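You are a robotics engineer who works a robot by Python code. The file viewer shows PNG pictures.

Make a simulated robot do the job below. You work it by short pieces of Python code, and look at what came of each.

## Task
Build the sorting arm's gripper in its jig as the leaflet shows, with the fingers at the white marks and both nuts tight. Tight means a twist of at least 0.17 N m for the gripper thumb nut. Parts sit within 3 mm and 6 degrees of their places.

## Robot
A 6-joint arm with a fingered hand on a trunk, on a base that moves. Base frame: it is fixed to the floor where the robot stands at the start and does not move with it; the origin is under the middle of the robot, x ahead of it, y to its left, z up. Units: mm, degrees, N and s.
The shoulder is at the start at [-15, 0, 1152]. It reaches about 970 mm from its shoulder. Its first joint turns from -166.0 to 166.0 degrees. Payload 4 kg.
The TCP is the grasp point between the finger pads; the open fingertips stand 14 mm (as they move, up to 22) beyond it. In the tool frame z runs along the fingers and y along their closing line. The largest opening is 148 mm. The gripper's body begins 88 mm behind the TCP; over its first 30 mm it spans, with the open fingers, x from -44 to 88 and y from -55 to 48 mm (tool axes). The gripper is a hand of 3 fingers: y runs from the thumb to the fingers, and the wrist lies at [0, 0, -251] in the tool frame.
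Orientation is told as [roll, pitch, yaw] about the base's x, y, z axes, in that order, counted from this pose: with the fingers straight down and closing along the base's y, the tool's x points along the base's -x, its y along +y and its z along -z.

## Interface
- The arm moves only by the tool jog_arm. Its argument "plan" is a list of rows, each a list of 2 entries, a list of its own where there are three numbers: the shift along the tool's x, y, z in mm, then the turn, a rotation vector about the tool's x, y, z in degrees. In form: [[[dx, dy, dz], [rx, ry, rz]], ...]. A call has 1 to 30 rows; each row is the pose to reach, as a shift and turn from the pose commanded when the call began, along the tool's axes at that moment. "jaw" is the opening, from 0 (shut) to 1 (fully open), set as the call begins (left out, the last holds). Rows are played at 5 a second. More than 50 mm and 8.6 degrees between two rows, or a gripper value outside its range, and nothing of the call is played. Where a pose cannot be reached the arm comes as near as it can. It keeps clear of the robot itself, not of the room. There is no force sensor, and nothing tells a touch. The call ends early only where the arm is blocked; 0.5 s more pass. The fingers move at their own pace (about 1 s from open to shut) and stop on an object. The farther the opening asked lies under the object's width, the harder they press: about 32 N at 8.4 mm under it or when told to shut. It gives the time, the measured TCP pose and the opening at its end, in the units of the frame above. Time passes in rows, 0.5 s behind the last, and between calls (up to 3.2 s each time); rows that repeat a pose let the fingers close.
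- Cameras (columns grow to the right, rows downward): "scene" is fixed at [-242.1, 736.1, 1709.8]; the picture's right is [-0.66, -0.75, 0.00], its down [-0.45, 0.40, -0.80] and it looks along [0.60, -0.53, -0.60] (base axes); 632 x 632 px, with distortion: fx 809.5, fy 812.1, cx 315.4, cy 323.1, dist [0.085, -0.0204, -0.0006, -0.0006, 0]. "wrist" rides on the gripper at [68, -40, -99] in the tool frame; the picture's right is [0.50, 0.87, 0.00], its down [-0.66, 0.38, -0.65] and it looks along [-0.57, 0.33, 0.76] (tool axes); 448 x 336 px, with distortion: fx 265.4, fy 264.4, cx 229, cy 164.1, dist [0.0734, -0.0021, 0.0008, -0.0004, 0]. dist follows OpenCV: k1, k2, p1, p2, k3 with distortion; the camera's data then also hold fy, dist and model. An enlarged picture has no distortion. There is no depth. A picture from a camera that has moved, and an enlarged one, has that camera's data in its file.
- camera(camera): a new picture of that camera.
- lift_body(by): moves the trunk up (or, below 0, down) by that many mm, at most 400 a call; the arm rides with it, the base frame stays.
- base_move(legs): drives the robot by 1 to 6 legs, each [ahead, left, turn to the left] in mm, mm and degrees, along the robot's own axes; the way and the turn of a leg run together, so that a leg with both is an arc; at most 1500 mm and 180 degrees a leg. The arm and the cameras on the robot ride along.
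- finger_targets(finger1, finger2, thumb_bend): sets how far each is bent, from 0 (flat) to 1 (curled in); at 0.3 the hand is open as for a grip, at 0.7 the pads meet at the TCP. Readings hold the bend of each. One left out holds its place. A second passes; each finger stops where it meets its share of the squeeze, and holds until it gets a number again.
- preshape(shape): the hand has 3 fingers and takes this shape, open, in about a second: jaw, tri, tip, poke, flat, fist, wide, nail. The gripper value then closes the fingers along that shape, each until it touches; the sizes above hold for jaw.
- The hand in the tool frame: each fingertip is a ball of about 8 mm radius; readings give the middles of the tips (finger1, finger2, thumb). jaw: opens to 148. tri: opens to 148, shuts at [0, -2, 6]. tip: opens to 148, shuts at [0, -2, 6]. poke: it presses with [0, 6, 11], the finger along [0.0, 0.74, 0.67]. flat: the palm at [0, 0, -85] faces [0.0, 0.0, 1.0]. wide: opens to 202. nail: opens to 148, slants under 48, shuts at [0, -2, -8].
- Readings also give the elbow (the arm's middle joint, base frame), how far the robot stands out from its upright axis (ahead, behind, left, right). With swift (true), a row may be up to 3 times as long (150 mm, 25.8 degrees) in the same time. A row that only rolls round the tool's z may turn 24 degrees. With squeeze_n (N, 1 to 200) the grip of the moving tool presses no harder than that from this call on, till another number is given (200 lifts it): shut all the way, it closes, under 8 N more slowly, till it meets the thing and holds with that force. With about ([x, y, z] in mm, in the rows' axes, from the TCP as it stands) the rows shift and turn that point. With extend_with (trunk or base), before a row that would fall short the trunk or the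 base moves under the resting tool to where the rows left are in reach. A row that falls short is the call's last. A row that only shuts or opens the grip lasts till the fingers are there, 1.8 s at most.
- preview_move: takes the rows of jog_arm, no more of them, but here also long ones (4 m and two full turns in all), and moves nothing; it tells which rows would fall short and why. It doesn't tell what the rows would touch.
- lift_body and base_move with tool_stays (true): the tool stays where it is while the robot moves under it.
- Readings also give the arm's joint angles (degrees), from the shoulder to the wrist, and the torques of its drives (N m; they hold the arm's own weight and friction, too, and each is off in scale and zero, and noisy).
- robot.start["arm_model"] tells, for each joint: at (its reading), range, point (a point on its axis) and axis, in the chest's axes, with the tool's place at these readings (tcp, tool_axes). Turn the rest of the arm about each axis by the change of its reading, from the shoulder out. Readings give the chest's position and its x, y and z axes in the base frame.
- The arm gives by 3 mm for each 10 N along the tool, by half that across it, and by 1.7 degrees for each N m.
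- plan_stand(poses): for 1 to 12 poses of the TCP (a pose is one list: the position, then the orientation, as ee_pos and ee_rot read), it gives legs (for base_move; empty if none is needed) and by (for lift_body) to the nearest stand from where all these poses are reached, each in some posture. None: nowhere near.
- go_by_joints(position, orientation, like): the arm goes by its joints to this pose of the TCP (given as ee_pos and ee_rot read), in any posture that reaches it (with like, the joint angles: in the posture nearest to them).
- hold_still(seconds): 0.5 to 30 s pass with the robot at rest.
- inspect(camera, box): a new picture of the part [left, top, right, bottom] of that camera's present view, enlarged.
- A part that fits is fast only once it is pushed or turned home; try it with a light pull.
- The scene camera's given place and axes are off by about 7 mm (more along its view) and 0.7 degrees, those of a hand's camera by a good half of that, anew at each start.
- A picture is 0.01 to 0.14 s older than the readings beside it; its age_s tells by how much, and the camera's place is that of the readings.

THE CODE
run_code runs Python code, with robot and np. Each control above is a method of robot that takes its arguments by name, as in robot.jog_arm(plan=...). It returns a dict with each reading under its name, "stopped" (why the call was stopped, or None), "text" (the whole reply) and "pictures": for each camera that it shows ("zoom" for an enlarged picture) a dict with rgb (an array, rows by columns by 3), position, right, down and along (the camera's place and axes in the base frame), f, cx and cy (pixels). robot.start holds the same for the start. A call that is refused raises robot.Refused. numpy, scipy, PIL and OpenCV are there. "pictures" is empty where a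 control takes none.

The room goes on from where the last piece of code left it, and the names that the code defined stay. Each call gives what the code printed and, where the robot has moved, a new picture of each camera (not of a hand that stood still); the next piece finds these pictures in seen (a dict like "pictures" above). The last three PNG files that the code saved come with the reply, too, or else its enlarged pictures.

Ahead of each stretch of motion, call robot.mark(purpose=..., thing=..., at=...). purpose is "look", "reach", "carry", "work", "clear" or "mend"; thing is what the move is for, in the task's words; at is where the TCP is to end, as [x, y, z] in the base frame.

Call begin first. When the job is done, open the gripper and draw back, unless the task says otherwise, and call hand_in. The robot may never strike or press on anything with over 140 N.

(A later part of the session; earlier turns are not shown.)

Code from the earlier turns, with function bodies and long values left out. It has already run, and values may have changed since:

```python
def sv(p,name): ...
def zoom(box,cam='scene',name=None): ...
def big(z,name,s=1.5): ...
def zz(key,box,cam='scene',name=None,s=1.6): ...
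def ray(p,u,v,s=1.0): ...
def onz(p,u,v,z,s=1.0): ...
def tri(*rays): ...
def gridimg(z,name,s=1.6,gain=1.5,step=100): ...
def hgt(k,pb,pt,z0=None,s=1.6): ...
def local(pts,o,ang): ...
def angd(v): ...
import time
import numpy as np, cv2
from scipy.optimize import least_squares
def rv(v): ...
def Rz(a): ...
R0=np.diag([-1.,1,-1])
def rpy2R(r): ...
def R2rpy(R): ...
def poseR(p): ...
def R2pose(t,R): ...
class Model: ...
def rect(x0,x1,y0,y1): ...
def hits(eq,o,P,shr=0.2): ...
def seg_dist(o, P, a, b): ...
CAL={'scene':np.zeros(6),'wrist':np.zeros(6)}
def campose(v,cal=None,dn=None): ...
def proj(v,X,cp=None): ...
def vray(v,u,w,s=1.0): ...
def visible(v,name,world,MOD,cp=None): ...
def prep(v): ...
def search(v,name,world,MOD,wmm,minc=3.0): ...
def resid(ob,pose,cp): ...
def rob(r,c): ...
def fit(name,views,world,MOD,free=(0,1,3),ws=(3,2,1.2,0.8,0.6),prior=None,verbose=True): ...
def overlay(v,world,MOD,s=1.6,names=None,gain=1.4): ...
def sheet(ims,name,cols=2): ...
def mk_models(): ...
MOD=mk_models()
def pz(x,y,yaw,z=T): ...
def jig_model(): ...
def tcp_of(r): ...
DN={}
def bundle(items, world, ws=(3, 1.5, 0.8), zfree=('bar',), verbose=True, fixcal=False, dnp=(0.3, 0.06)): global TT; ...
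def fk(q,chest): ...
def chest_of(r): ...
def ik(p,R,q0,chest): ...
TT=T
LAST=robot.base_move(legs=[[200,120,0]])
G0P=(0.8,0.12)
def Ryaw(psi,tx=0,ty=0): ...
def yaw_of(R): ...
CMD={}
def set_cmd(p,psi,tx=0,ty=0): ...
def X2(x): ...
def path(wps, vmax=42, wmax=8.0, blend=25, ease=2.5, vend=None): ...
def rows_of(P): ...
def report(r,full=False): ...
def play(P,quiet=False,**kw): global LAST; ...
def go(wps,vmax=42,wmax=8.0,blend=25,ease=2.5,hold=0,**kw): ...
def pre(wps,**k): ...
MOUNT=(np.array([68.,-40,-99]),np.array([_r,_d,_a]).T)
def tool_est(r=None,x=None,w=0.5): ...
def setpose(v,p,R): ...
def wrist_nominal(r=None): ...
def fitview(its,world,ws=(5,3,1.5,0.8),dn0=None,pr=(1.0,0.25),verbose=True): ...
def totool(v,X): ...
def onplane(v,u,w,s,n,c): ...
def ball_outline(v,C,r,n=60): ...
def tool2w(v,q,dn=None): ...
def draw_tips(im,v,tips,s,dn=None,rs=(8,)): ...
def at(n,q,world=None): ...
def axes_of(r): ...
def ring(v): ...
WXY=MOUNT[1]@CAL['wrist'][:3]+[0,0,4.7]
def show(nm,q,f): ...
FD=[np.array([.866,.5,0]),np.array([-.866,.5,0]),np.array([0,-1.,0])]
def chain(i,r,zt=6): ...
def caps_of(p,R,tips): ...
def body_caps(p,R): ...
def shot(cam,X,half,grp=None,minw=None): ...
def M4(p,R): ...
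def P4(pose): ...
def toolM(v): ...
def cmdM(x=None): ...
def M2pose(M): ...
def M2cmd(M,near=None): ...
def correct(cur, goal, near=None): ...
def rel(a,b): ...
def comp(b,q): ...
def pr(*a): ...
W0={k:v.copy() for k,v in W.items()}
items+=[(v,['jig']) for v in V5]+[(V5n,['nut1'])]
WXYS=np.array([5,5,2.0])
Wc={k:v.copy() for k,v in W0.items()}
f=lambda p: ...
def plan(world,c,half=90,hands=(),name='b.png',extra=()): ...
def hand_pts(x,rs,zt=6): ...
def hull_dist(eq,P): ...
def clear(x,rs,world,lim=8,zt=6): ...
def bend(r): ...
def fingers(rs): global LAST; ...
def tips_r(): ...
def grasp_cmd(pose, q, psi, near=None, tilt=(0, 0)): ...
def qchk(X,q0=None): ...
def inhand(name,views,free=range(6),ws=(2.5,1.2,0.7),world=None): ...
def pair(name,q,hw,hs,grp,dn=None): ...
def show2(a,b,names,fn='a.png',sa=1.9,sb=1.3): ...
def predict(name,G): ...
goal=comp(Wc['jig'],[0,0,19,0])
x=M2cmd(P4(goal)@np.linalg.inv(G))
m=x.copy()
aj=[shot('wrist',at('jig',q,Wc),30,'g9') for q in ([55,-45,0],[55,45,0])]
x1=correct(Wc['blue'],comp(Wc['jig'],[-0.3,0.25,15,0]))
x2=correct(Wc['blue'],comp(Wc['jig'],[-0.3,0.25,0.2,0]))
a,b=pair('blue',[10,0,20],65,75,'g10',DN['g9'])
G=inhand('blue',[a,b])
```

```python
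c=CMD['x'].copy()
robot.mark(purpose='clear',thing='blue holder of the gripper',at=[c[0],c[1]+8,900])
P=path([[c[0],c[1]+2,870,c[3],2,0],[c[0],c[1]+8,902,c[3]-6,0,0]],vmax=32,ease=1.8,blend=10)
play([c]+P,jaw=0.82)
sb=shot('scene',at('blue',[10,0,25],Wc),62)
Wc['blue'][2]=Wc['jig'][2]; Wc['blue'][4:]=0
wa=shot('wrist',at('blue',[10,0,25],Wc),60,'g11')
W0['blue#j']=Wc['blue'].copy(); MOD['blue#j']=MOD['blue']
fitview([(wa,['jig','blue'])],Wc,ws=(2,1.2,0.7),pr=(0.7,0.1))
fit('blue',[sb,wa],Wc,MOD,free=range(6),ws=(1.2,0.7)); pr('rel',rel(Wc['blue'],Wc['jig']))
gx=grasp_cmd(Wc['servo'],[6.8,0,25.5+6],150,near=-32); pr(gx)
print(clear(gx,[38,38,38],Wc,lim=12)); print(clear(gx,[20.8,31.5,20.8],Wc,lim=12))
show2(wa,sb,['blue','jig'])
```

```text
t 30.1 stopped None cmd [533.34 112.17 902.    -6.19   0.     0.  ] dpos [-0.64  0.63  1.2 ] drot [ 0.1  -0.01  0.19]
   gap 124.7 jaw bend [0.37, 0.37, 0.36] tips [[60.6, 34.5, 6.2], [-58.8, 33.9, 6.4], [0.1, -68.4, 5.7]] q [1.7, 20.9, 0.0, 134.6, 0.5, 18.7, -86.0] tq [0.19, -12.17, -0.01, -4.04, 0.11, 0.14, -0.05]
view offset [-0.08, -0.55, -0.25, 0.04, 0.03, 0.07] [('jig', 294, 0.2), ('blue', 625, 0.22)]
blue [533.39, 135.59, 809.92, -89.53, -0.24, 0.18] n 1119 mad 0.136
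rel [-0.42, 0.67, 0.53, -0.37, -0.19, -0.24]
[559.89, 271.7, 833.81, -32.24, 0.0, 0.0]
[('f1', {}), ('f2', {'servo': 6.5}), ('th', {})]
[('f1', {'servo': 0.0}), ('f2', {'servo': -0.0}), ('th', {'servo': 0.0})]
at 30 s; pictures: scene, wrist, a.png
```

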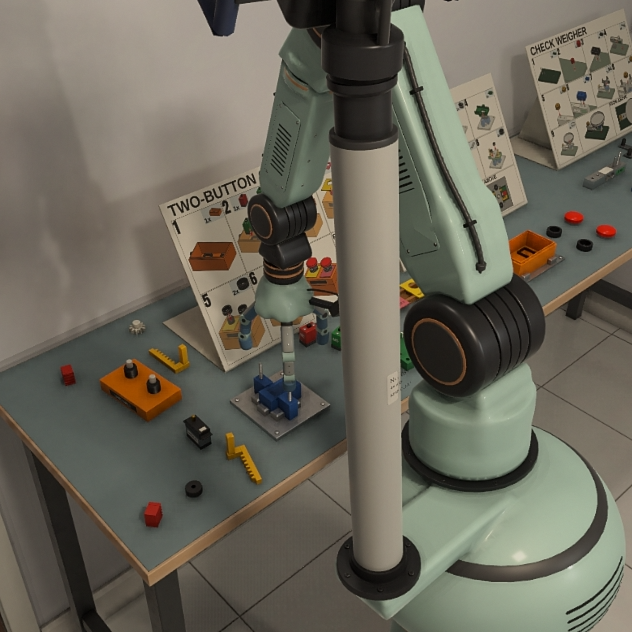

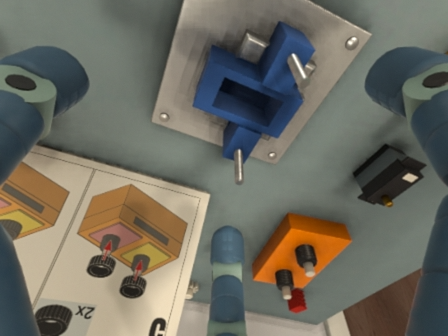

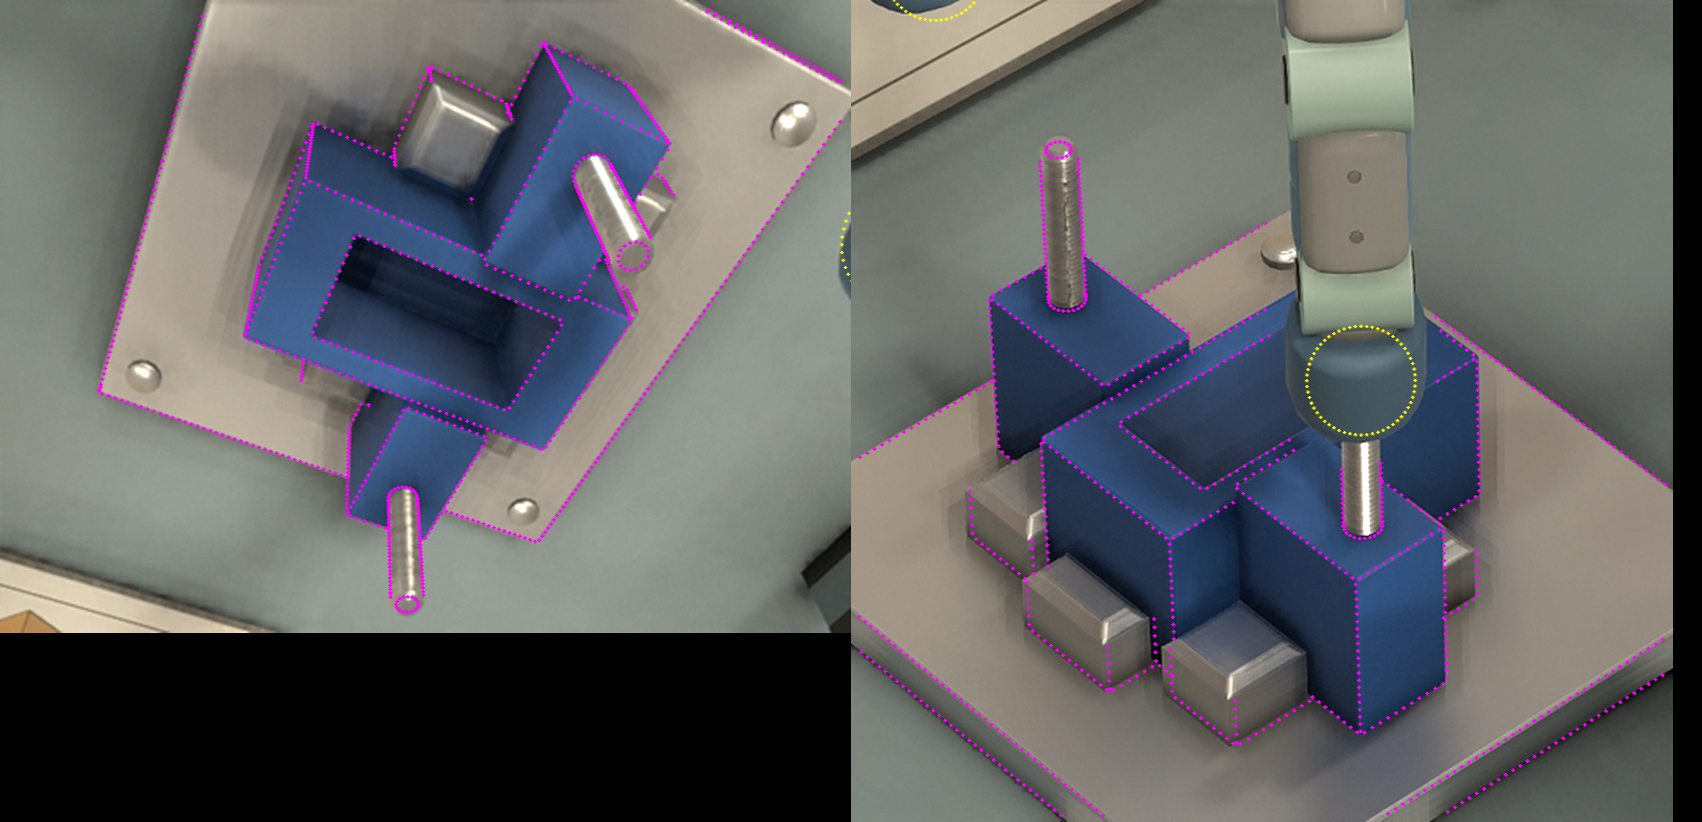

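```python
ws_=shot('wrist',at('servo',[10,0,20],Wc),32,'g11'); ss_=shot('scene',at('servo',[10,0,20],Wc),32,minw=50)
W0['blue#j']=Wc['blue'].copy(); W0['blue#j'][4:]=0; W0['servo#2']=Wc['servo'].copy(); MOD['servo#2']=MOD['servo']
wj=shot('wrist',at('jig',[10,0,0],Wc),85,'g11')
for v in (wa,sb,ws_,ss_,wj): v['present']=['jig','blue#j','servo#2']
items+=[(wa,['blue#j']),(wj,['jig']),(sb,['blue#j','jig']),(ws_,['servo#2']),(ss_,['servo#2'])]
src7=r'''
def warp(P,K,d):
    Q=P.copy(); i=0
    for ax in range(3):
        ks,sym=K[ax]; ks=np.array(ks,float); dd=d[i:i+len(ks)]; i+=len(ks)
        if len(ks)==0: continue
        if sym: Q[:,ax]+=np.sign(P[:,ax])*np.interp(abs(P[:,ax]),np.r_[0,ks],np.r_[0,dd])
        else: Q[:,ax]+=np.interp(P[:,ax],ks,dd)
    return Q
def bundle2(items,world,KN,zfree,w=0.9,dnp=(0.4,0.08),fixk={}):
    global TT
    names=sorted({n for v,ns in items for n in ns}); grps=sorted({v['grp'] for v,_ in items if v['cam']=='wrist'})
    for g in grps: DN.setdefault(g,np.zeros(6))
    off={n:world[n][2]-TT for n in names}; obs=[]
    for v,ns in items:
        if v['cam']=='wrist': v['dn']=DN[v['grp']]
        sub={n:world[n] for n in v.get('present',world) if n in world}
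        for n in ns:
            o=search(v,n,sub,MOD,w)
            if o:
                k=max(1,len(o['P'])//250)
                for q in ('P','n','m','sc','w'): o[q]=o[q][::k]
                obs.append(o)
    nk={m:sum(len(k[0]) for k in K) for m,K in KN.items()}
    x0=np.concatenate([CAL['scene'],CAL['wrist'],[TT]]+[[world[n][0],world[n][1],world[n][3],off[n]] for n in names]+[DN[g] for g in grps]+[np.zeros(nk[m]) for m in KN])
    k0=13+4*len(names); k1=k0+6*len(grps)
    def unpack(x):
        cal={'scene':x[:6],'wrist':x[6:12]}; ps={}
        for i,n in enumerate(names):
            q=x[13+4*i:17+4*i]; ps[n]=np.array([q[0],q[1],x[12]+q[3],q[2],world[n][4],world[n][5]])
        ds={}; k=k1
        for m in KN: ds[m]=x[k:k+nk[m]]; k+=nk[m]
        return cal,ps,{g:x[k0+6*i:k0+6*i+6] for i,g in enumerate(grps)},ds
    def f(x):
        cal,ps,dn,ds=unpack(x); r=[]; cache={}
        for o in obs:
            v=o['v']; key=(v['cam'],v.get('grp') if v['cam']=='wrist' else 0); m=o['name'].split('#')[0]
            if key not in cache: cache[key]=campose(v,cal,dn[v['grp']] if v['cam']=='wrist' else None)
            oo=o if m not in KN else {**o,'P':warp(o['P'],KN[m],ds[m])}
            r.append(rob(resid(oo,ps[o['name']],cache[key]),0.25)*o['w']/0.2/np.sqrt(max(len(o['P']),40)/40))
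        r+= [x[:3]/[7,7,10],x[3:6]/0.5,x[6:9]/8,x[9:12]/0.3,((MOUNT[1]@x[6:9])-WXY)/WXYS]
        for i,n in enumerate(names): r.append([(x[16+4*i]-off[n])/(5 if n in zfree else 0.03),(x[15+4*i]-world[n][3])/(0.01 if 'nut' in n else 10)])
        for g in grps: r.append(dn[g]/np.repeat(dnp if g!='g0' else G0P,3))
        for m in KN:
            s=np.full(nk[m],0.6); allk=[(a,k) for a in range(3) for k in KN[m][a][0]]
            for j,ak in enumerate(allk):
                if ak in fixk.get(m,[]): s[j]=0.01
            r.append(ds[m]/s)
        return np.concatenate(r)
    s=least_squares(f,x0,method='lm',max_nfev=8*len(x0)); cal,ps,dn,ds=unpack(s.x)
    CAL.update({k:c.copy() for k,c in cal.items()}); TT=s.x[12]; world.update(ps); DN.update({g:d.copy() for g,d in dn.items()})
    for v,_ in items:
        if v['cam']=='wrist': v['dn']=DN[v['grp']]
    pr('scene',CAL['scene'],'wrist',CAL['wrist'],'tool',MOUNT[1]@CAL['wrist'][:3],'T',round(TT,2))
    for n in names: pr(' ',n,world[n][:4],round(world[n][2]-TT,2))
    for g in grps: pr(' ',g,DN[g])
    for m in KN:
        i=0
        for a in range(3):
            ks=KN[m][a][0]; print(m,'xyz'[a],{k:round(k+ds[m][i+j],2) for j,k in enumerate(ks)}); i+=len(ks)
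    return ds
'''
exec(src7)
KN={'jig':[([-50,-31.8,-25,-22.4,-9.3,9.3,25,65],False),([9.9,16.9,32.4,59.4],True),([-7.6,0],False)],
    'blue':[([-22,-10.8,-8.9,-3,3,8.9,30.2,41.3],False),([10.5,15.7,33,39,44.7],True),([0,29.2,32.5,63.3],False)],
    'servo':[([-16.7,-10,-3,3,21.5,27.5,30,36.7],False),([3,5,9.3,10],True),([0,26.5,33.5,34.2,43.5],False)]}
FK={'jig':[(2,-7.6),(0,9.3)],'blue':[(2,0),(0,-3),(0,3)],'servo':[(2,0),(0,-3),(0,3)]}
t=time.time(); WXYS=np.array([5,5,1.0])
ds=bundle2(items,W0,KN,('bar','nut1','nut2','blue#j'),w=1.2,fixk=FK); print(time.time()-t)
```

```text
scene [-7.11, -1.27, 0.96, -0.19, 0.42, 0.11] wrist [1.84, -2.84, 7.71, 0.16, -0.12, -0.16] tool [-1.59, 3.04, 7.68] T 801.37
  bar [495.37, -268.76, 812.25, -44.78] 10.88
  blue [566.99, 382.79, 801.28, 68.72] -0.08
  blue#j [533.25, 135.98, 809.61, -89.51] 8.25
  green [497.35, -103.75, 801.32, 85.11] -0.04
  jig [532.86, 135.47, 808.78, -89.39] 7.41
  nut1 [453.18, 12.99, 802.98, -0.0] 1.61
  nut2 [473.87, 338.47, 802.99, -0.0] 1.62
  pad1 [467.4, 410.97, 801.25, -51.31] -0.12
  pad2 [819.1, 352.63, 801.39, 164.19] 0.02
  pinion [861.64, 193.4, 801.35, -2.74] -0.01
  rack1 [495.51, 255.44, 801.29, 162.12] -0.07
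  rack2 [719.02, 188.0, 801.34, 3.35] -0.03
  servo [565.79, 268.82, 801.72, 171.34] 0.36
  servo#2 [566.05, 272.02, 801.72, 178.09] 0.36
  g0 [1.16, 0.53, -0.56, 0.08, -0.0, 0.05]
  g1 [-0.04, 0.3, -0.36, 0.07, -0.01, 0.04]
  g11 [-0.2, -0.24, 0.0, -0.06, -0.0, 0.06]
  g2 [-0.09, -0.31, -0.56, -0.1, 0.03, -0.04]
  g3 [-0.01, 0.14, 0.26, -0.01, -0.02, -0.02]
  g5 [0.04, -0.04, 0.8, -0.03, -0.05, -0.07]
jig x {-50: np.float64(-49.72), -31.8: np.float64(-32.41), -25: np.float64(-25.48), -22.4: np.float64(-22.82), -9.3: np.float64(-9.78), 9.3: np.float64(9.3), 25: np.float64(25.09), 65: np.float64(65.33)}
jig y {9.9: np.float64(9.82), 16.9: np.float64(16.73), 32.4: np.float64(32.67), 59.4: np.float64(59.59)}
jig z {-7.6: np.float64(-7.6), 0: np.float64(-0.17)}
blue x {-22: np.float64(-21.89), -10.8: np.float64(-10.45), -8.9: np.float64(-8.9), -3: np.float64(-3.0), 3: np.float64(3.0), 8.9: np.float64(8.87), 30.2: np.float64(30.35), 41.3: np.float64(41.75)}
blue y {10.5: np.float64(10.34), 15.7: np.float64(15.89), 33: np.float64(33.07), 39: np.float64(38.76), 44.7: np.float64(44.75)}
blue z {0: np.float64(-0.0), 29.2: np.float64(29.28), 32.5: np.float64(32.3), 63.3: np.float64(64.4)}
servo x {-16.7: np.float64(-17.04), -10: np.float64(-9.83), -3: np.float64(-3.0), 3: np.float64(3.0), 21.5: np.float64(21.9), 27.5: np.float64(28.07), 30: np.float64(29.9), 36.7: np.float64(36.89)}
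servo y {3: np.float64(2.96), 5: np.float64(5.05), 9.3: np.float64(9.67), 10: np.float64(9.87)}
servo z {0: np.float64(0.0), 26.5: np.float64(27.14), 33.5: np.float64(34.1), 34.2: np.float64(35.01), 43.5: np.float64(44.38)}
36.42290687561035
at 30 s; pictures: 135_zoom.png, 136_zoom.png, 137_zoom.png
```

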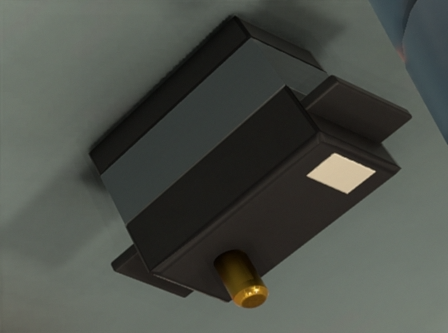

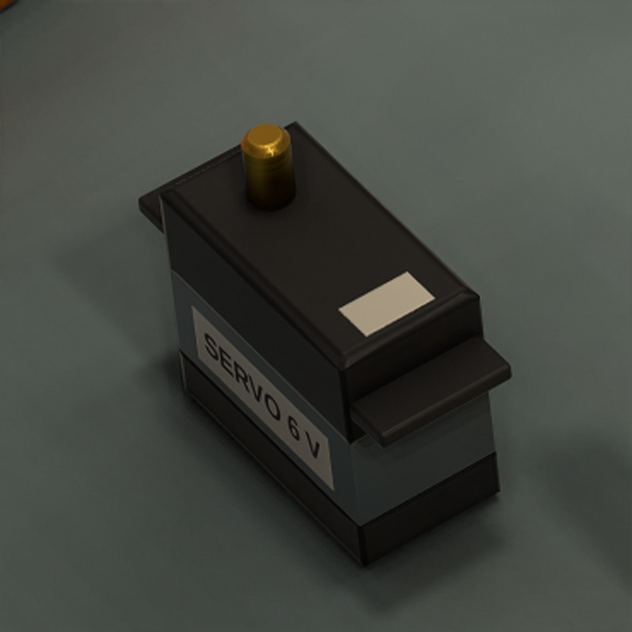

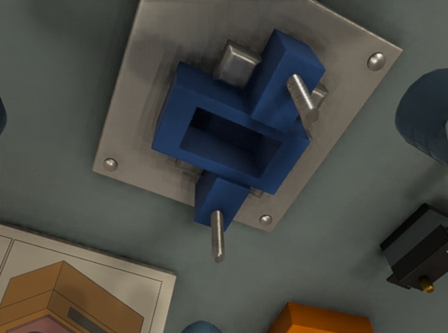

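```python
m=Model(); m.box(-49.5,65.55,-59.6,59.6,-8,0,True)
for x0,x1,y0,y1 in [(sx*9.54,sx*25.3,sy*16.7,sy*32.65) for sx in (1,-1) for sy in (1,-1)]+[(-22.6,-32.2,-9.85,9.85)]:
    x0,x1=sorted((x0,x1)); y0,y1=sorted((y0,y1))
    m.box(x0,x1,y0,y1,0,10.5,True,top=False); m.solid([(x,y,10) for x,y in rect(x0,x1,y0,y1)]+[(x,y,13) for x,y in rect(x0+2.2,x1-2.2,y0+2.2,y1-2.2)])
MOD['jig']=m
m=Model(); H=29.3; HA=32.3; a=8.9; b=15.9; L0,L1=-21.9,41.75; E=44.75; p0,p1,pw=-10.45,30.35,10.35
m.box(L0,p0,-b,b,0,H); m.box(p1,L1,-b,b,0,H); m.box(L0,L1,pw,b,0,H); m.box(L0,L1,-b,-pw,0,H); m.box(L0,L1,-b,b,0,4)
m.prism(rect(L0,L1,-b,b),0,H); m.loop([(x,y,H) for x,y in rect(p0,p1,-pw,pw)])
for s in (1,-1):
    m.box(-a,a,min(s*b,s*E),max(s*b,s*E),0,HA); m.loop([(x,y,HA) for x,y in rect(-a,a,s*b,s*E)])
    for x in (-a,a): m.seg((x,s*E,0),(x,s*E,HA)); m.seg((x,s*b,0),(x,s*E,0))
    m.seg((-a,s*E,0),(a,s*E,0)); m.cylinder(0,35.95*s,2.92,HA,63.2); m.circle(0,35.95*s,64.4,1.95); m.circle(0,35.95*s,HA,2.92)
MOD['blue']=MOD['blue#j']=m
m=Model(); m.box(-9.87,29.87,-9.87,9.87,0.4,34.0,True,top=False); m.loop([(x,y,34.45) for x,y in rect(-9.6,29.6,-9.6,9.6)]); m.box(-17,36.9,-9.65,9.65,25.2,27.5)
m.loop([(x,y,35.3) for x,y in rect(21.9,28.05,-5.05,5.05)],step=0.7); m.cylinder(0,0,2.96,35,43.7); m.circle(0,0,44.75,2.0)
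for x0,x1 in ((30,36.9),(-10,-17)):
    m.seg((x1,-9.65,27.5),(x1,9.65,27.5)); m.seg((x0,-9.65,27.5),(x1,-9.65,27.5)); m.seg((x0,9.65,27.5),(x1,9.65,27.5))
MOD['servo']=MOD['servo#2']=m
for n in W0:
    if n not in ('bar','nut1','nut2','blue#j'): W0[n][2]=TT+(8 if n=='jig' else 0)
W0['jig'][1]+=0.24
ds=bundle2(items,W0,KN,('bar','nut1','nut2','blue#j'),w=1.0,fixk=FK)
def sync(m):
    for a,b in m.items(): Wc[a]=W0[b].copy()
sync({**{n:n for n in Wc},'blue':'blue#j','servo':'servo#2'})
gx=grasp_cmd(Wc['servo'],[6.8,0,26.3+6],150,near=-32); pr(gx)
robot.mark(purpose='reach',thing='servo',at=gx[:3].tolist())
up=gx.copy(); up[2]=885
go([up,gx],blend=16,jaw=(2*38.5-16)/148,vmax=36)
a,b=pair('servo',[10,0,25],40,45,'g12')
fitview([(a,['servo'])],Wc,ws=(2,1.2,0.7),pr=(0.7,0.1)); show2(a,b,['servo'])
pr('tool in part',M2pose(np.linalg.inv(P4(Wc['servo']))@toolM(a)@M4([0,0,0],R0)))
```

```text
scene [-7.28, -1.59, 0.73, -0.2, 0.43, 0.12] wrist [1.85, -2.81, 7.74, 0.17, -0.12, -0.15] tool [-1.62, 3.08, 7.69] T 801.26
  bar [495.26, -268.79, 812.14, -44.79] 10.89
  blue [567.03, 382.84, 801.26, 68.71] -0.0
  blue#j [533.29, 135.96, 809.49, -89.51] 8.23
  green [497.27, -103.75, 801.26, 85.11] -0.0
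  jig [532.89, 135.68, 809.24, -89.43] 7.99
  nut1 [453.13, 13.01, 802.93, -0.0] 1.67
  nut2 [473.89, 338.54, 802.97, -0.0] 1.72
  pad1 [467.44, 411.06, 801.25, -51.42] -0.0
  pad2 [819.2, 352.64, 801.26, 164.16] 0.0
  pinion [861.67, 193.38, 801.26, -2.76] -0.0
  rack1 [495.52, 255.48, 801.27, 162.1] 0.01
  rack2 [719.05, 188.0, 801.25, 3.34] -0.0
  servo [565.81, 268.83, 801.26, 171.32] 0.0
  servo#2 [566.04, 272.06, 801.26, 177.97] 0.01
  g0 [1.11, 0.48, -0.51, 0.09, 0.0, 0.06]
  g1 [-0.05, 0.27, -0.3, 0.07, -0.01, 0.04]
  g11 [-0.16, -0.25, -0.1, -0.06, 0.0, 0.06]
  g2 [-0.08, -0.28, -0.51, -0.1, 0.03, -0.03]
  g3 [-0.02, 0.17, 0.31, -0.01, -0.02, -0.02]
  g5 [0.03, -0.04, 0.73, -0.04, -0.04, -0.07]
jig x {-50: np.float64(-49.97), -31.8: np.float64(-31.77), -25: np.float64(-25.38), -22.4: np.float64(-22.38), -9.3: np.float64(-9.37), 9.3: np.float64(9.3), 25: np.float64(25.02), 65: np.float64(65.0)}
jig y {9.9: np.float64(9.85), 16.9: np.float64(16.92), 32.4: np.float64(32.37), 59.4: np.float64(59.35)}
jig z {-7.6: np.float64(-7.6), 0: np.float64(-0.69)}
blue x {-22: np.float64(-21.99), -10.8: np.float64(-10.79), -8.9: np.float64(-8.91), -3: np.float64(-3.0), 3: np.float64(3.0), 8.9: np.float64(8.86), 30.2: np.float64(30.2), 41.3: np.float64(41.32)}
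blue y {10.5: np.float64(10.48), 15.7: np.float64(15.69), 33: np.float64(32.99), 39: np.float64(38.94), 44.7: np.float64(44.7)}
blue z {0: np.float64(-0.0), 29.2: np.float64(29.19), 32.5: np.float64(32.51), 63.3: np.float64(63.48)}
servo x {-16.7: np.float64(-16.69), -10: np.float64(-9.93), -3: np.float64(-3.0), 3: np.float64(3.0), 21.5: np.float64(21.51), 27.5: np.float64(27.56), 30: np.float64(30.06), 36.7: np.float64(36.71)}
servo y {3: np.float64(3.02), 5: np.float64(5.01), 9.3: np.float64(9.53), 10: np.float64(9.98)}
servo z {0: np.float64(0.0), 26.5: np.float64(26.64), 33.5: np.float64(33.51), 34.2: np.float64(34.32), 43.5: np.float64(43.87)}
[559.24, 272.3, 833.56, -32.03, 0.0, 0.0]
t 32.2 stopped None cmd [559.24 272.3  833.56 -32.03   0.     0.  ] dpos [-0.14 -0.7   0.44] drot [-0.19 -0.12  0.13]
   gap 61.2 jaw bend [0.54, 0.54, 0.53] tips [[33.1, 19.1, 6.3], [-33.6, 18.7, 6.2], [0.4, -37.6, 4.9]] q [-21.6, 36.0, 0.0, 123.2, -8.4, 15.7, -28.4] tq [-0.65, -14.91, -0.13, -3.17, -0.01, 0.04, 0.03]
view offset [0.23, -0.26, -0.26, 0.01, 0.01, -0.01] [('servo', 216, 0.12)]
tool in part [6.62, 0.61, 32.26, 150.06, 0.09, 0.05]
at 32 s; pictures: scene, wrist, a.png
```

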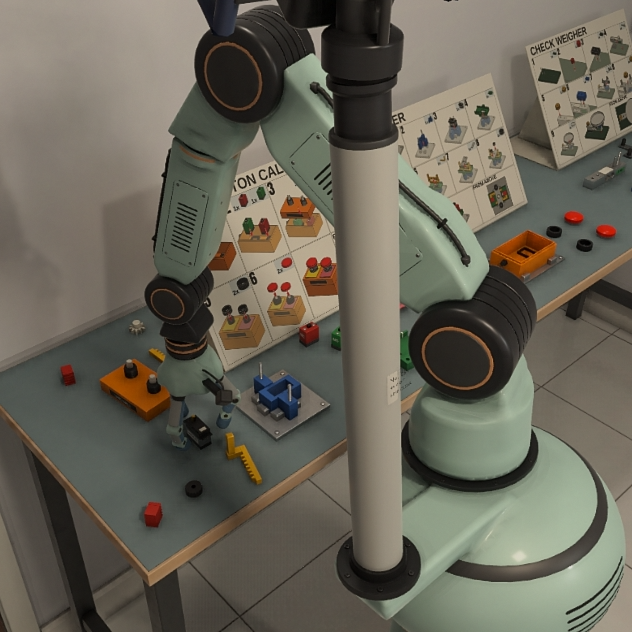

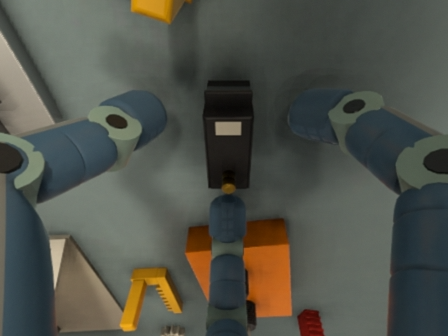

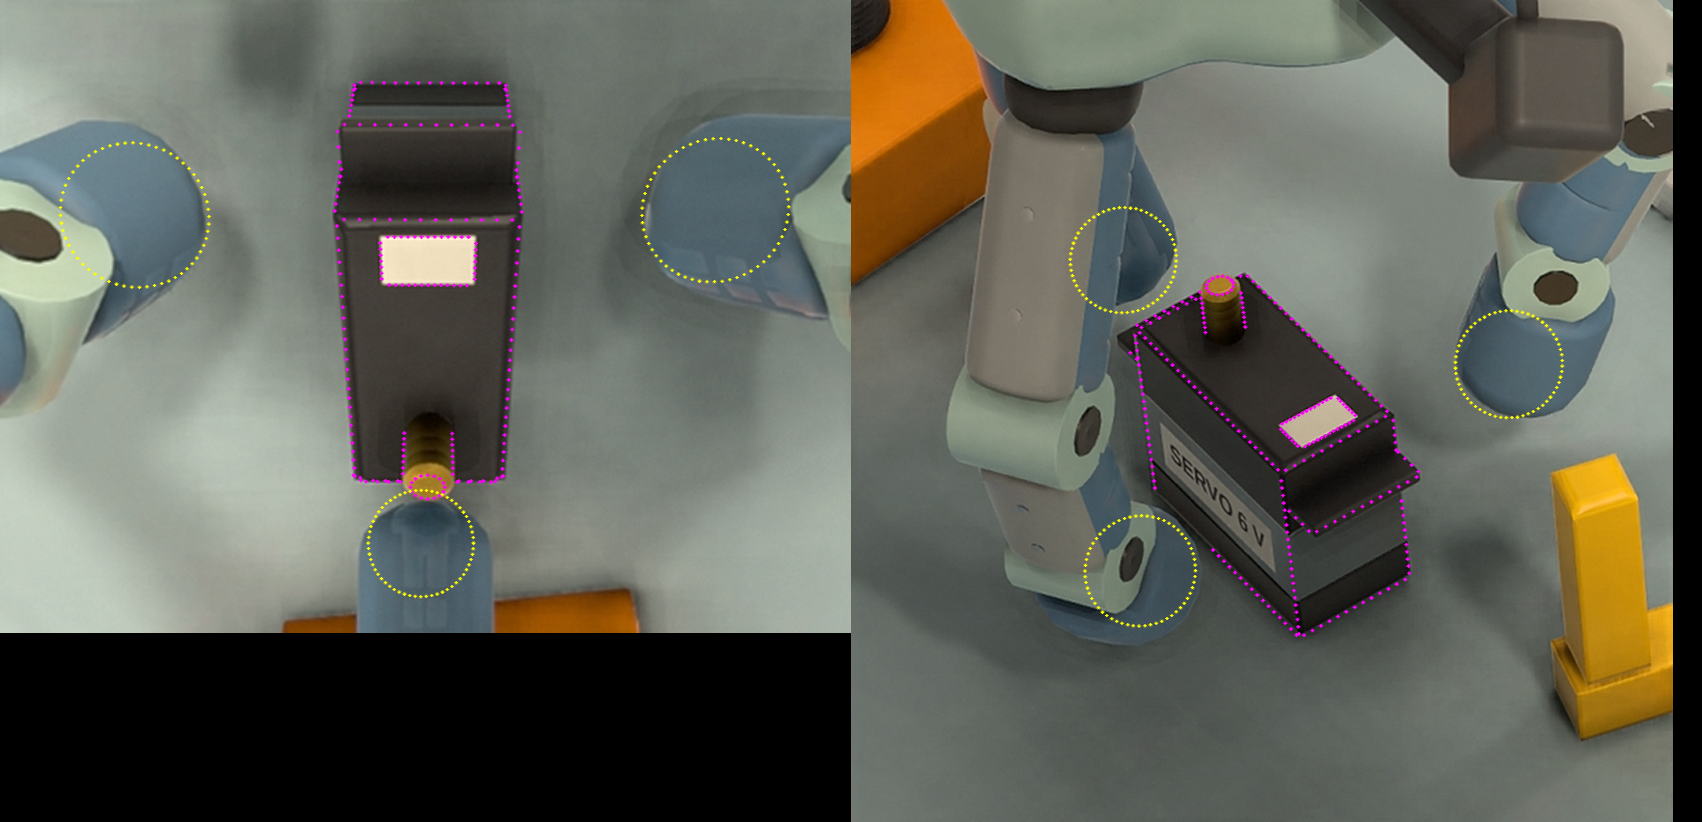

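```python
V12=a; a['present']=['servo#2']; items.append((a,['servo#2']))
fingers([14,30.8,16.3])
a,b=pair('servo',[10,0,25],40,45,'g13',DN['g12'])
G=inhand('servo',[a,b]); show2(a,b,['servo'])
```

```text
t 33.5 stopped None cmd [559.24 272.3  833.56 -32.03   0.     0.  ] dpos [-0.14 -0.7   1.04] drot [-0.19 -0.12  0.23]
   gap 16.3 fingers bend [0.65, 0.57, 0.64] tips [[13.5, 9.4, 6.9], [-28.9, 15.7, 5.5], [0.1, -19.3, 6.1]] q [-21.6, 36.0, 0.0, 123.2, -8.4, 15.6, -28.4] tq [-0.53, -15.8, -0.07, -3.34, 0.05, 0.07, -0.02]
   r [16.39, 32.88, 19.3] z [6.9, 5.5, 6.1]
servo [567.81, 268.53, 801.62, 170.42, -0.12, -0.01] n 413 mad 0.105
  tool in part [8.79, -1.65, 32.22, 157.65, -0.04, 0.03]
at 33 s; pictures: scene, wrist, a.png
```

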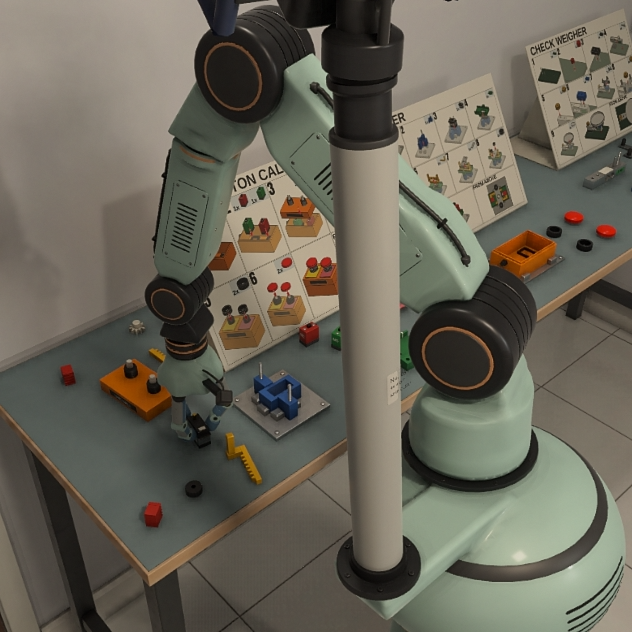

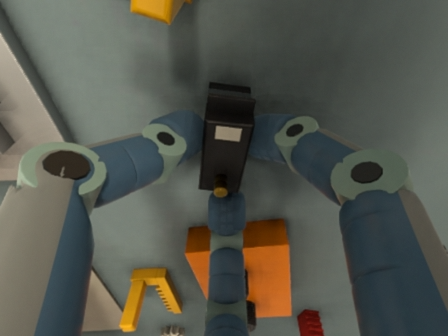

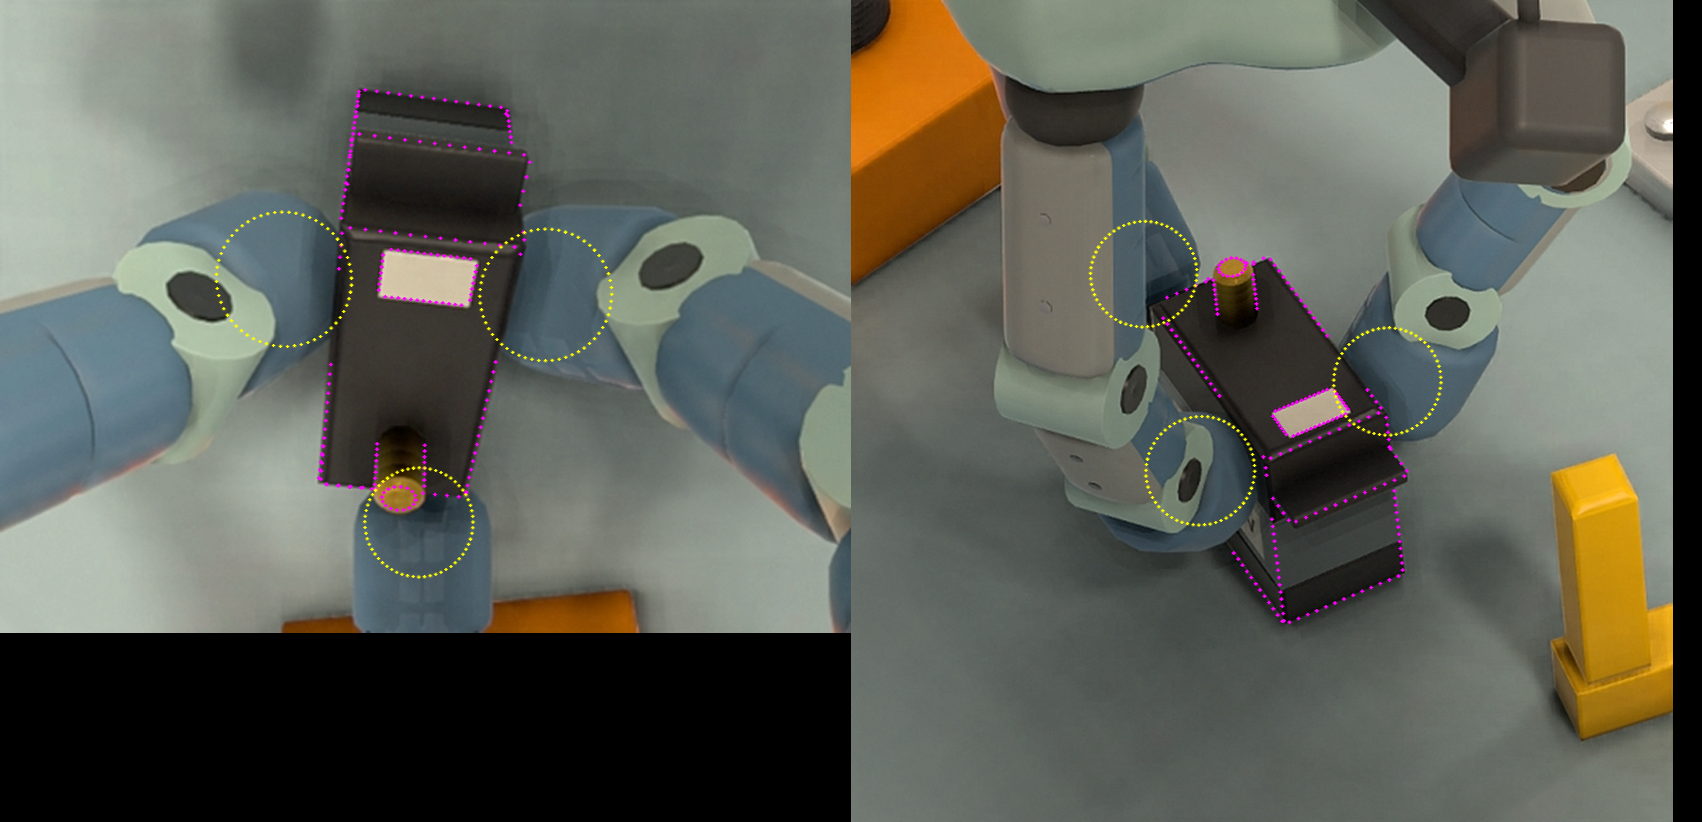

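```python
robot.mark(purpose='carry',thing='servo',at=[533,127,855])
x=CMD['x'].copy(); x[2]+=25
go([x],vmax=16); tips_r(); predict('servo',G)
a,b=pair('servo',[10,0,22],40,45,'g14',DN['g12'])
G=inhand('servo',[a,b]); show2(a,b,['servo'])
```

```text
t 34.7 stopped None cmd [559.24 272.3  858.56 -32.03   0.     0.  ] dpos [-0.74  1.    0.34] drot [-0.19 -0.12  0.23]
   gap 15.5 fingers bend [0.65, 0.57, 0.65] tips [[13.5, 9.4, 6.9], [-27.2, 15.6, 6.0], [0.1, -17.9, 5.9]] q [-21.8, 32.2, 0.0, 123.9, -7.1, 18.7, -29.6] tq [-0.62, -15.33, 0.0, -3.55, 0.03, 0.01, 0.01]
   r [16.39, 31.36, 17.9] z [6.9, 6.0, 5.9]
servo [566.46, 269.37, 827.93, 170.82, -0.51, 0.79] n 429 mad 0.102
  tool in part [8.15, -1.62, 30.47, 157.25, -0.54, 0.76]
at 35 s; pictures: scene, wrist, a.png
```

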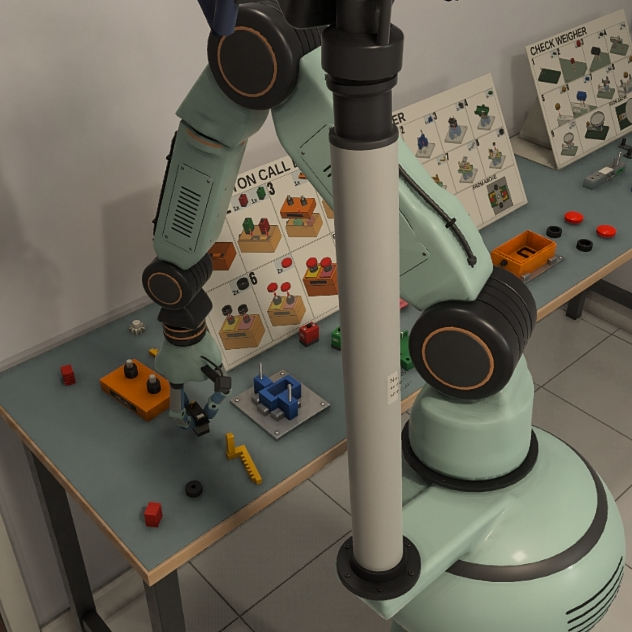

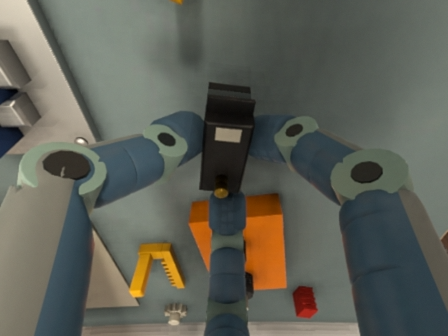

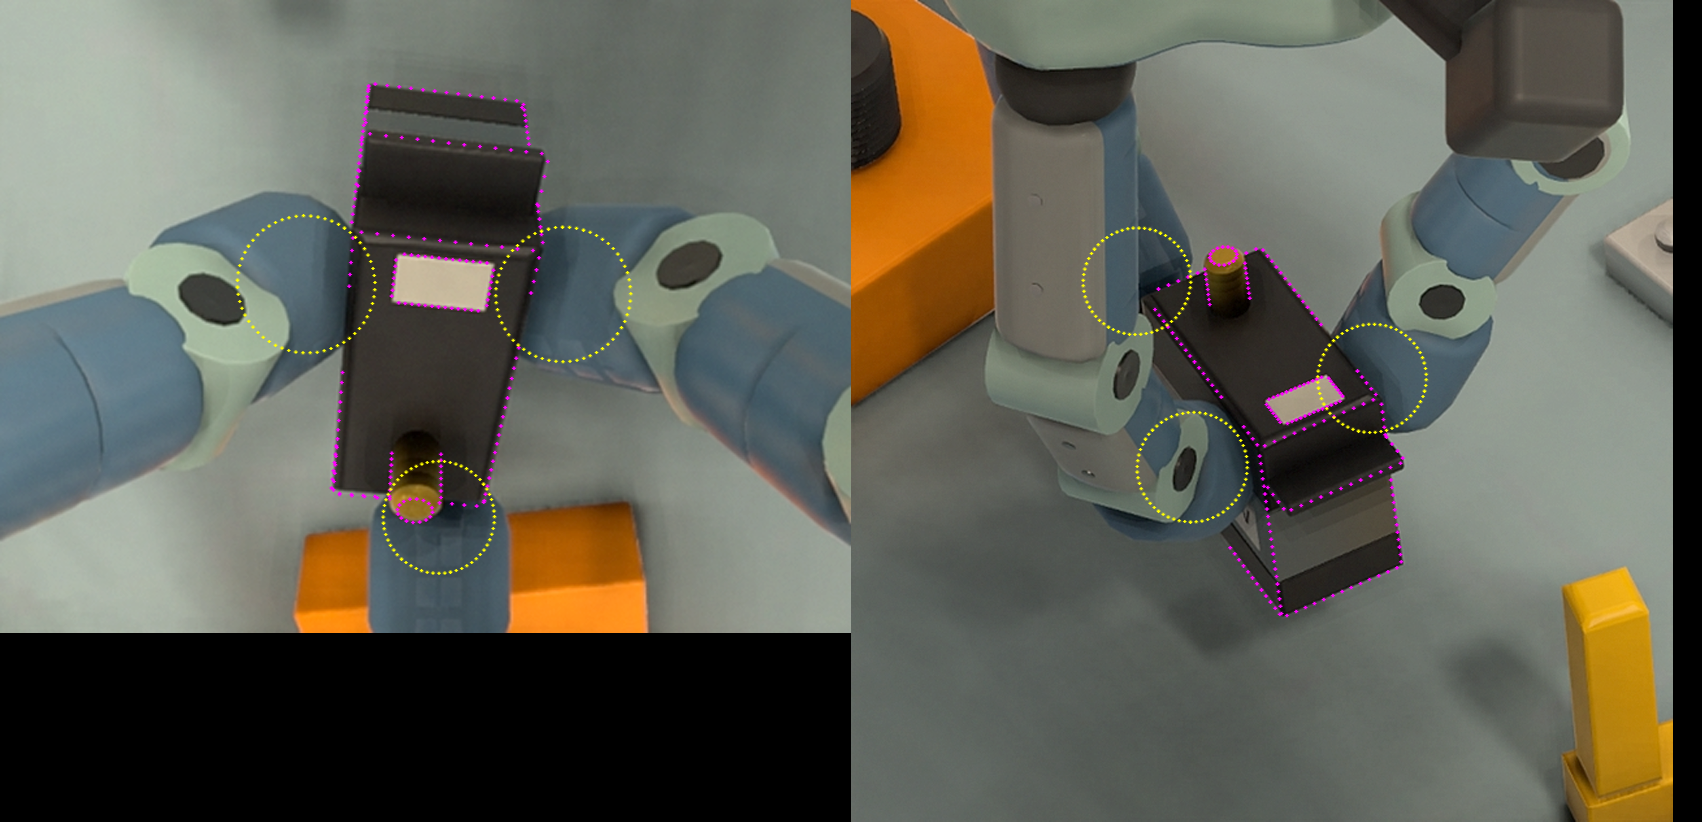

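```python
goal=comp(Wc['blue'],[-0.05,0,33.5,0]); x=M2cmd(P4(goal)@np.linalg.inv(G),60); pr(x); c=CMD['x'].copy()
w1=c.copy(); w1[2]=898; w1[3]+=10; w2=x.copy(); w2[2]=898
P=path([w1,w2,x],blend=14); print(qchk(P[::3]))
t=np.array(LAST['fingertips']); rs=[t[i]@FD[i] for i in range(3)]
ob={k:Wc[k] for k in ('blue','rack1')}
for p in P[-8::2]+[P[-1]]: print(clear(p,rs,ob,lim=10))
for z in (16,13): print(z,clear(M2cmd(P4(comp(Wc['blue'],[0,0,z,0]))@np.linalg.inv(G),60),rs,ob,lim=10))
```

```text
[531.73, 127.85, 873.45, 67.74, 0.76, 0.55]
[[ -21.7   30.9  124.2   -6.3   19.6  -32.8    0. ]
 [ -18.9   25.6  126.7   -4.5   22.3  -59.     0. ]
 [ -13.5   24.1  130.    -2.8   20.5  -89.8    0. ]
 [  -7.6   22.9  132.5   -0.6   19.1 -121.5    0. ]
 [  -1.4   22.3  134.3    1.9   18.1 -154.     0. ]]
[('f1', {}), ('f2', {}), ('th', {})]
[('f1', {}), ('f2', {}), ('th', {})]
[('f1', {}), ('f2', {}), ('th', {})]
[('f1', {}), ('f2', {}), ('th', {})]
[('f1', {}), ('f2', {}), ('th', {})]
16 [('f1', {'blue': 3.2}), ('f2', {'blue': 3.7}), ('th', {'blue': 2.0})]
13 [('f1', {'blue': 0.2}), ('f2', {'blue': 0.7}), ('th', {'blue': -0.1})]
at 35 s; pictures: none, as the robot has not moved
```

```python
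play(P); tips_r(); predict('servo',G)
a,b=pair('servo',[10,0,8],48,48,'g15')
fitview([(a,['blue'])],Wc,ws=(2,1.2,0.7),pr=(0.7,0.1))
predict('servo',G); G=inhand('servo',[a,b]); show2(a,b,['servo','blue'],sa=2.1); pr('rel',rel(Wc['servo'],Wc['blue']))
def relone(name,base,v,free=(0,1,3)):
    w={k:p.copy() for k,p in Wc.items()}
    fit(base,[v],w,MOD,free=(0,1,3),ws=(1.0,0.6),verbose=False); fit(name,[v],w,MOD,free=free,ws=(1.0,0.6),verbose=False)
    pr('  rel by',v['cam'],rel(w[name],w[base]))
relone('servo','blue',a); relone('servo','blue',b)
```

```text
t 38.0 stopped None cmd [531.73 127.85 873.45  67.74   0.76   0.55] dpos [-1.13  0.75  1.45] drot [-0.08  0.04  0.06]
   gap 15.6 fingers bend [0.65, 0.57, 0.65] tips [[13.5, 9.4, 6.9], [-27.2, 15.6, 6.0], [0.1, -17.9, 5.9]] q [-0.5, 25.8, 0.0, 134.1, 2.6, 15.0, -159.5] tq [0.41, -13.51, -0.04, -2.76, -0.01, 0.01, 0.01]
   r [16.39, 31.36, 17.9] z [6.9, 6.0, 5.9]
view offset [0.43, 0.27, 1.13, -0.01, -0.0, -0.02] [('blue', 193, 0.22)]
servo [533.13, 136.82, 843.79, -89.65, -0.72, 0.06] n 416 mad 0.116
  tool in part [8.71, -1.63, 31.41, 157.41, -0.49, 1.43]
rel [-0.86, -0.15, 34.3, -0.14, -0.07, -0.72]
  rel by wrist [-0.81, 0.0, 34.3, -0.53, -0.08, -0.72]
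  rel by scene [-0.92, -0.27, 34.3, -0.01, -0.07, -0.72]
at 38 s; pictures: scene, wrist, a.png
```

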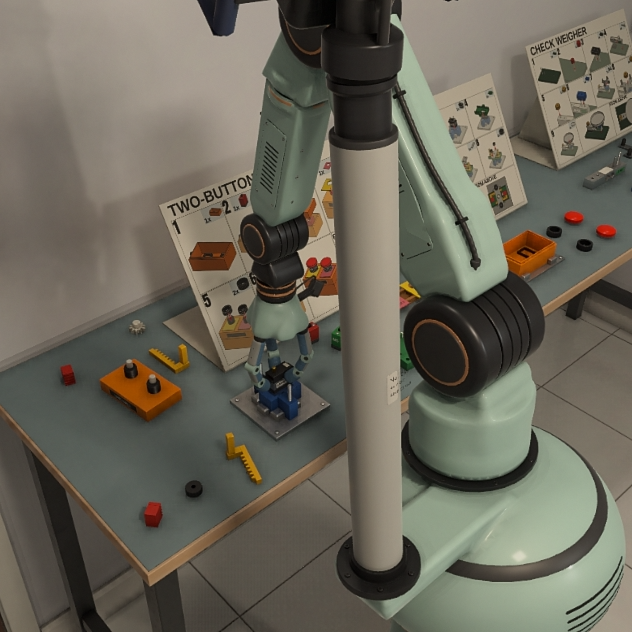

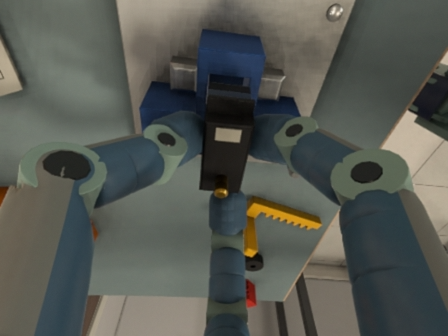

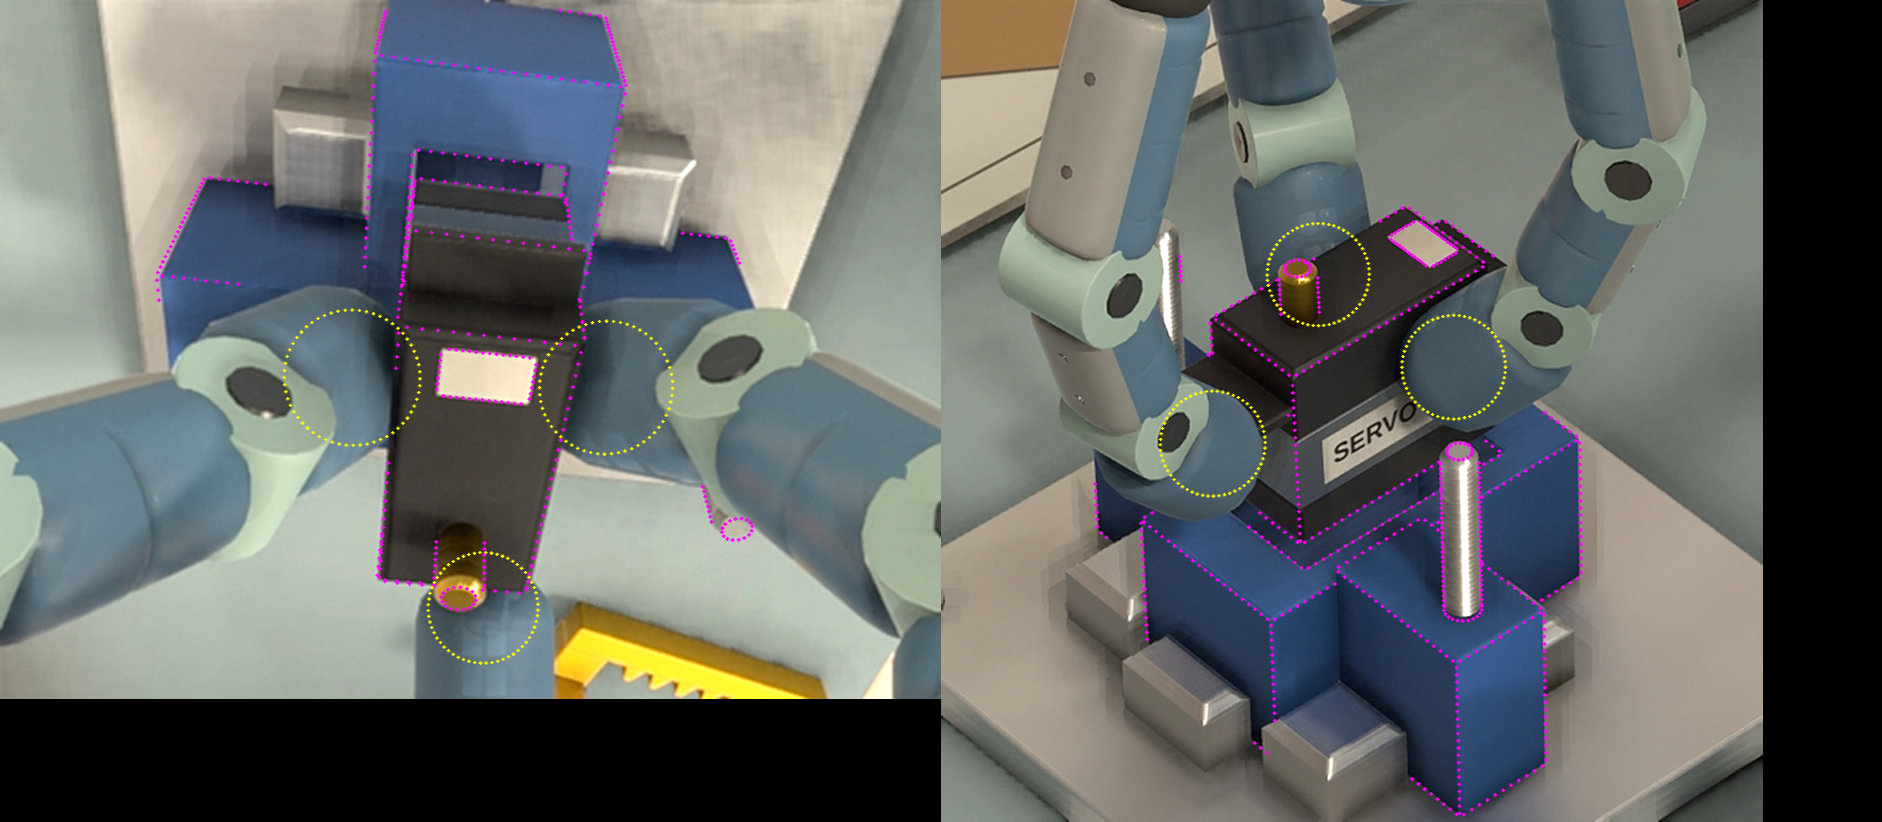

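```python
def step_to(name,base,qs,**kw):
    xs=[correct(Wc[name],comp(Wc[base],q)) for q in qs]
    k=dict(vmax=3,blend=1,ease=1.0); k.update(kw); go(xs,**k); predict(name,G)
def look(name,base,q,hw,hs,grp,bases=None,free=range(6),ws=(2.0,1.2,0.7),sa=2.1):
    global G,a,b
    a,b=pair(name,q,hw,hs,grp); bases=bases or [base]
    fitview([(a,bases)],Wc,ws=(1.5,1.0,0.7),pr=(0.7,0.08))
    Wc[name]=M2pose(toolM(a)@G); G=inhand(name,[a,b],free=free,ws=ws); show2(a,b,[name]+bases,sa=sa); pr('rel',rel(Wc[name],Wc[base]))
    relone(name,base,a); relone(name,base,b)
step_to('servo','blue',[[-0.05,0,32,0],[-0.05,0,26,0]])
look('servo','blue',[10,0,12],48,48,'g16')
```

```text
t 39.2 stopped None cmd [531.88 126.67 865.03  67.89   1.47   0.49] dpos [-0.38  1.63  0.37] drot [-0.43 -0.05 -0.18]
   gap 15.6 fingers bend [0.65, 0.57, 0.65] tips [[13.5, 9.4, 6.9], [-27.2, 15.6, 6.0], [0.1, -17.9, 5.9]] q [0.0, 27.2, 0.0, 134.2, 4.7, 13.2, -162.0] tq [0.02, -13.8, -0.02, -3.14, 0.06, 0.01, 0.01]
view offset [0.26, -0.6, 0.65, -0.01, 0.0, -0.02] [('blue', 221, 0.12)]
servo [533.37, 135.65, 834.29, -89.3, -0.19, 0.24] n 359 mad 0.125
  tool in part [8.85, -1.66, 31.54, 157.08, -0.21, 1.45]
rel [0.31, 0.08, 24.8, 0.22, -0.24, -0.19]
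  rel by wrist [0.43, 0.03, 24.8, 0.17, -0.24, -0.19]
  rel by scene [0.35, 0.02, 24.8, 0.23, -0.24, -0.19]
at 39 s; pictures: scene, wrist, a.png
```

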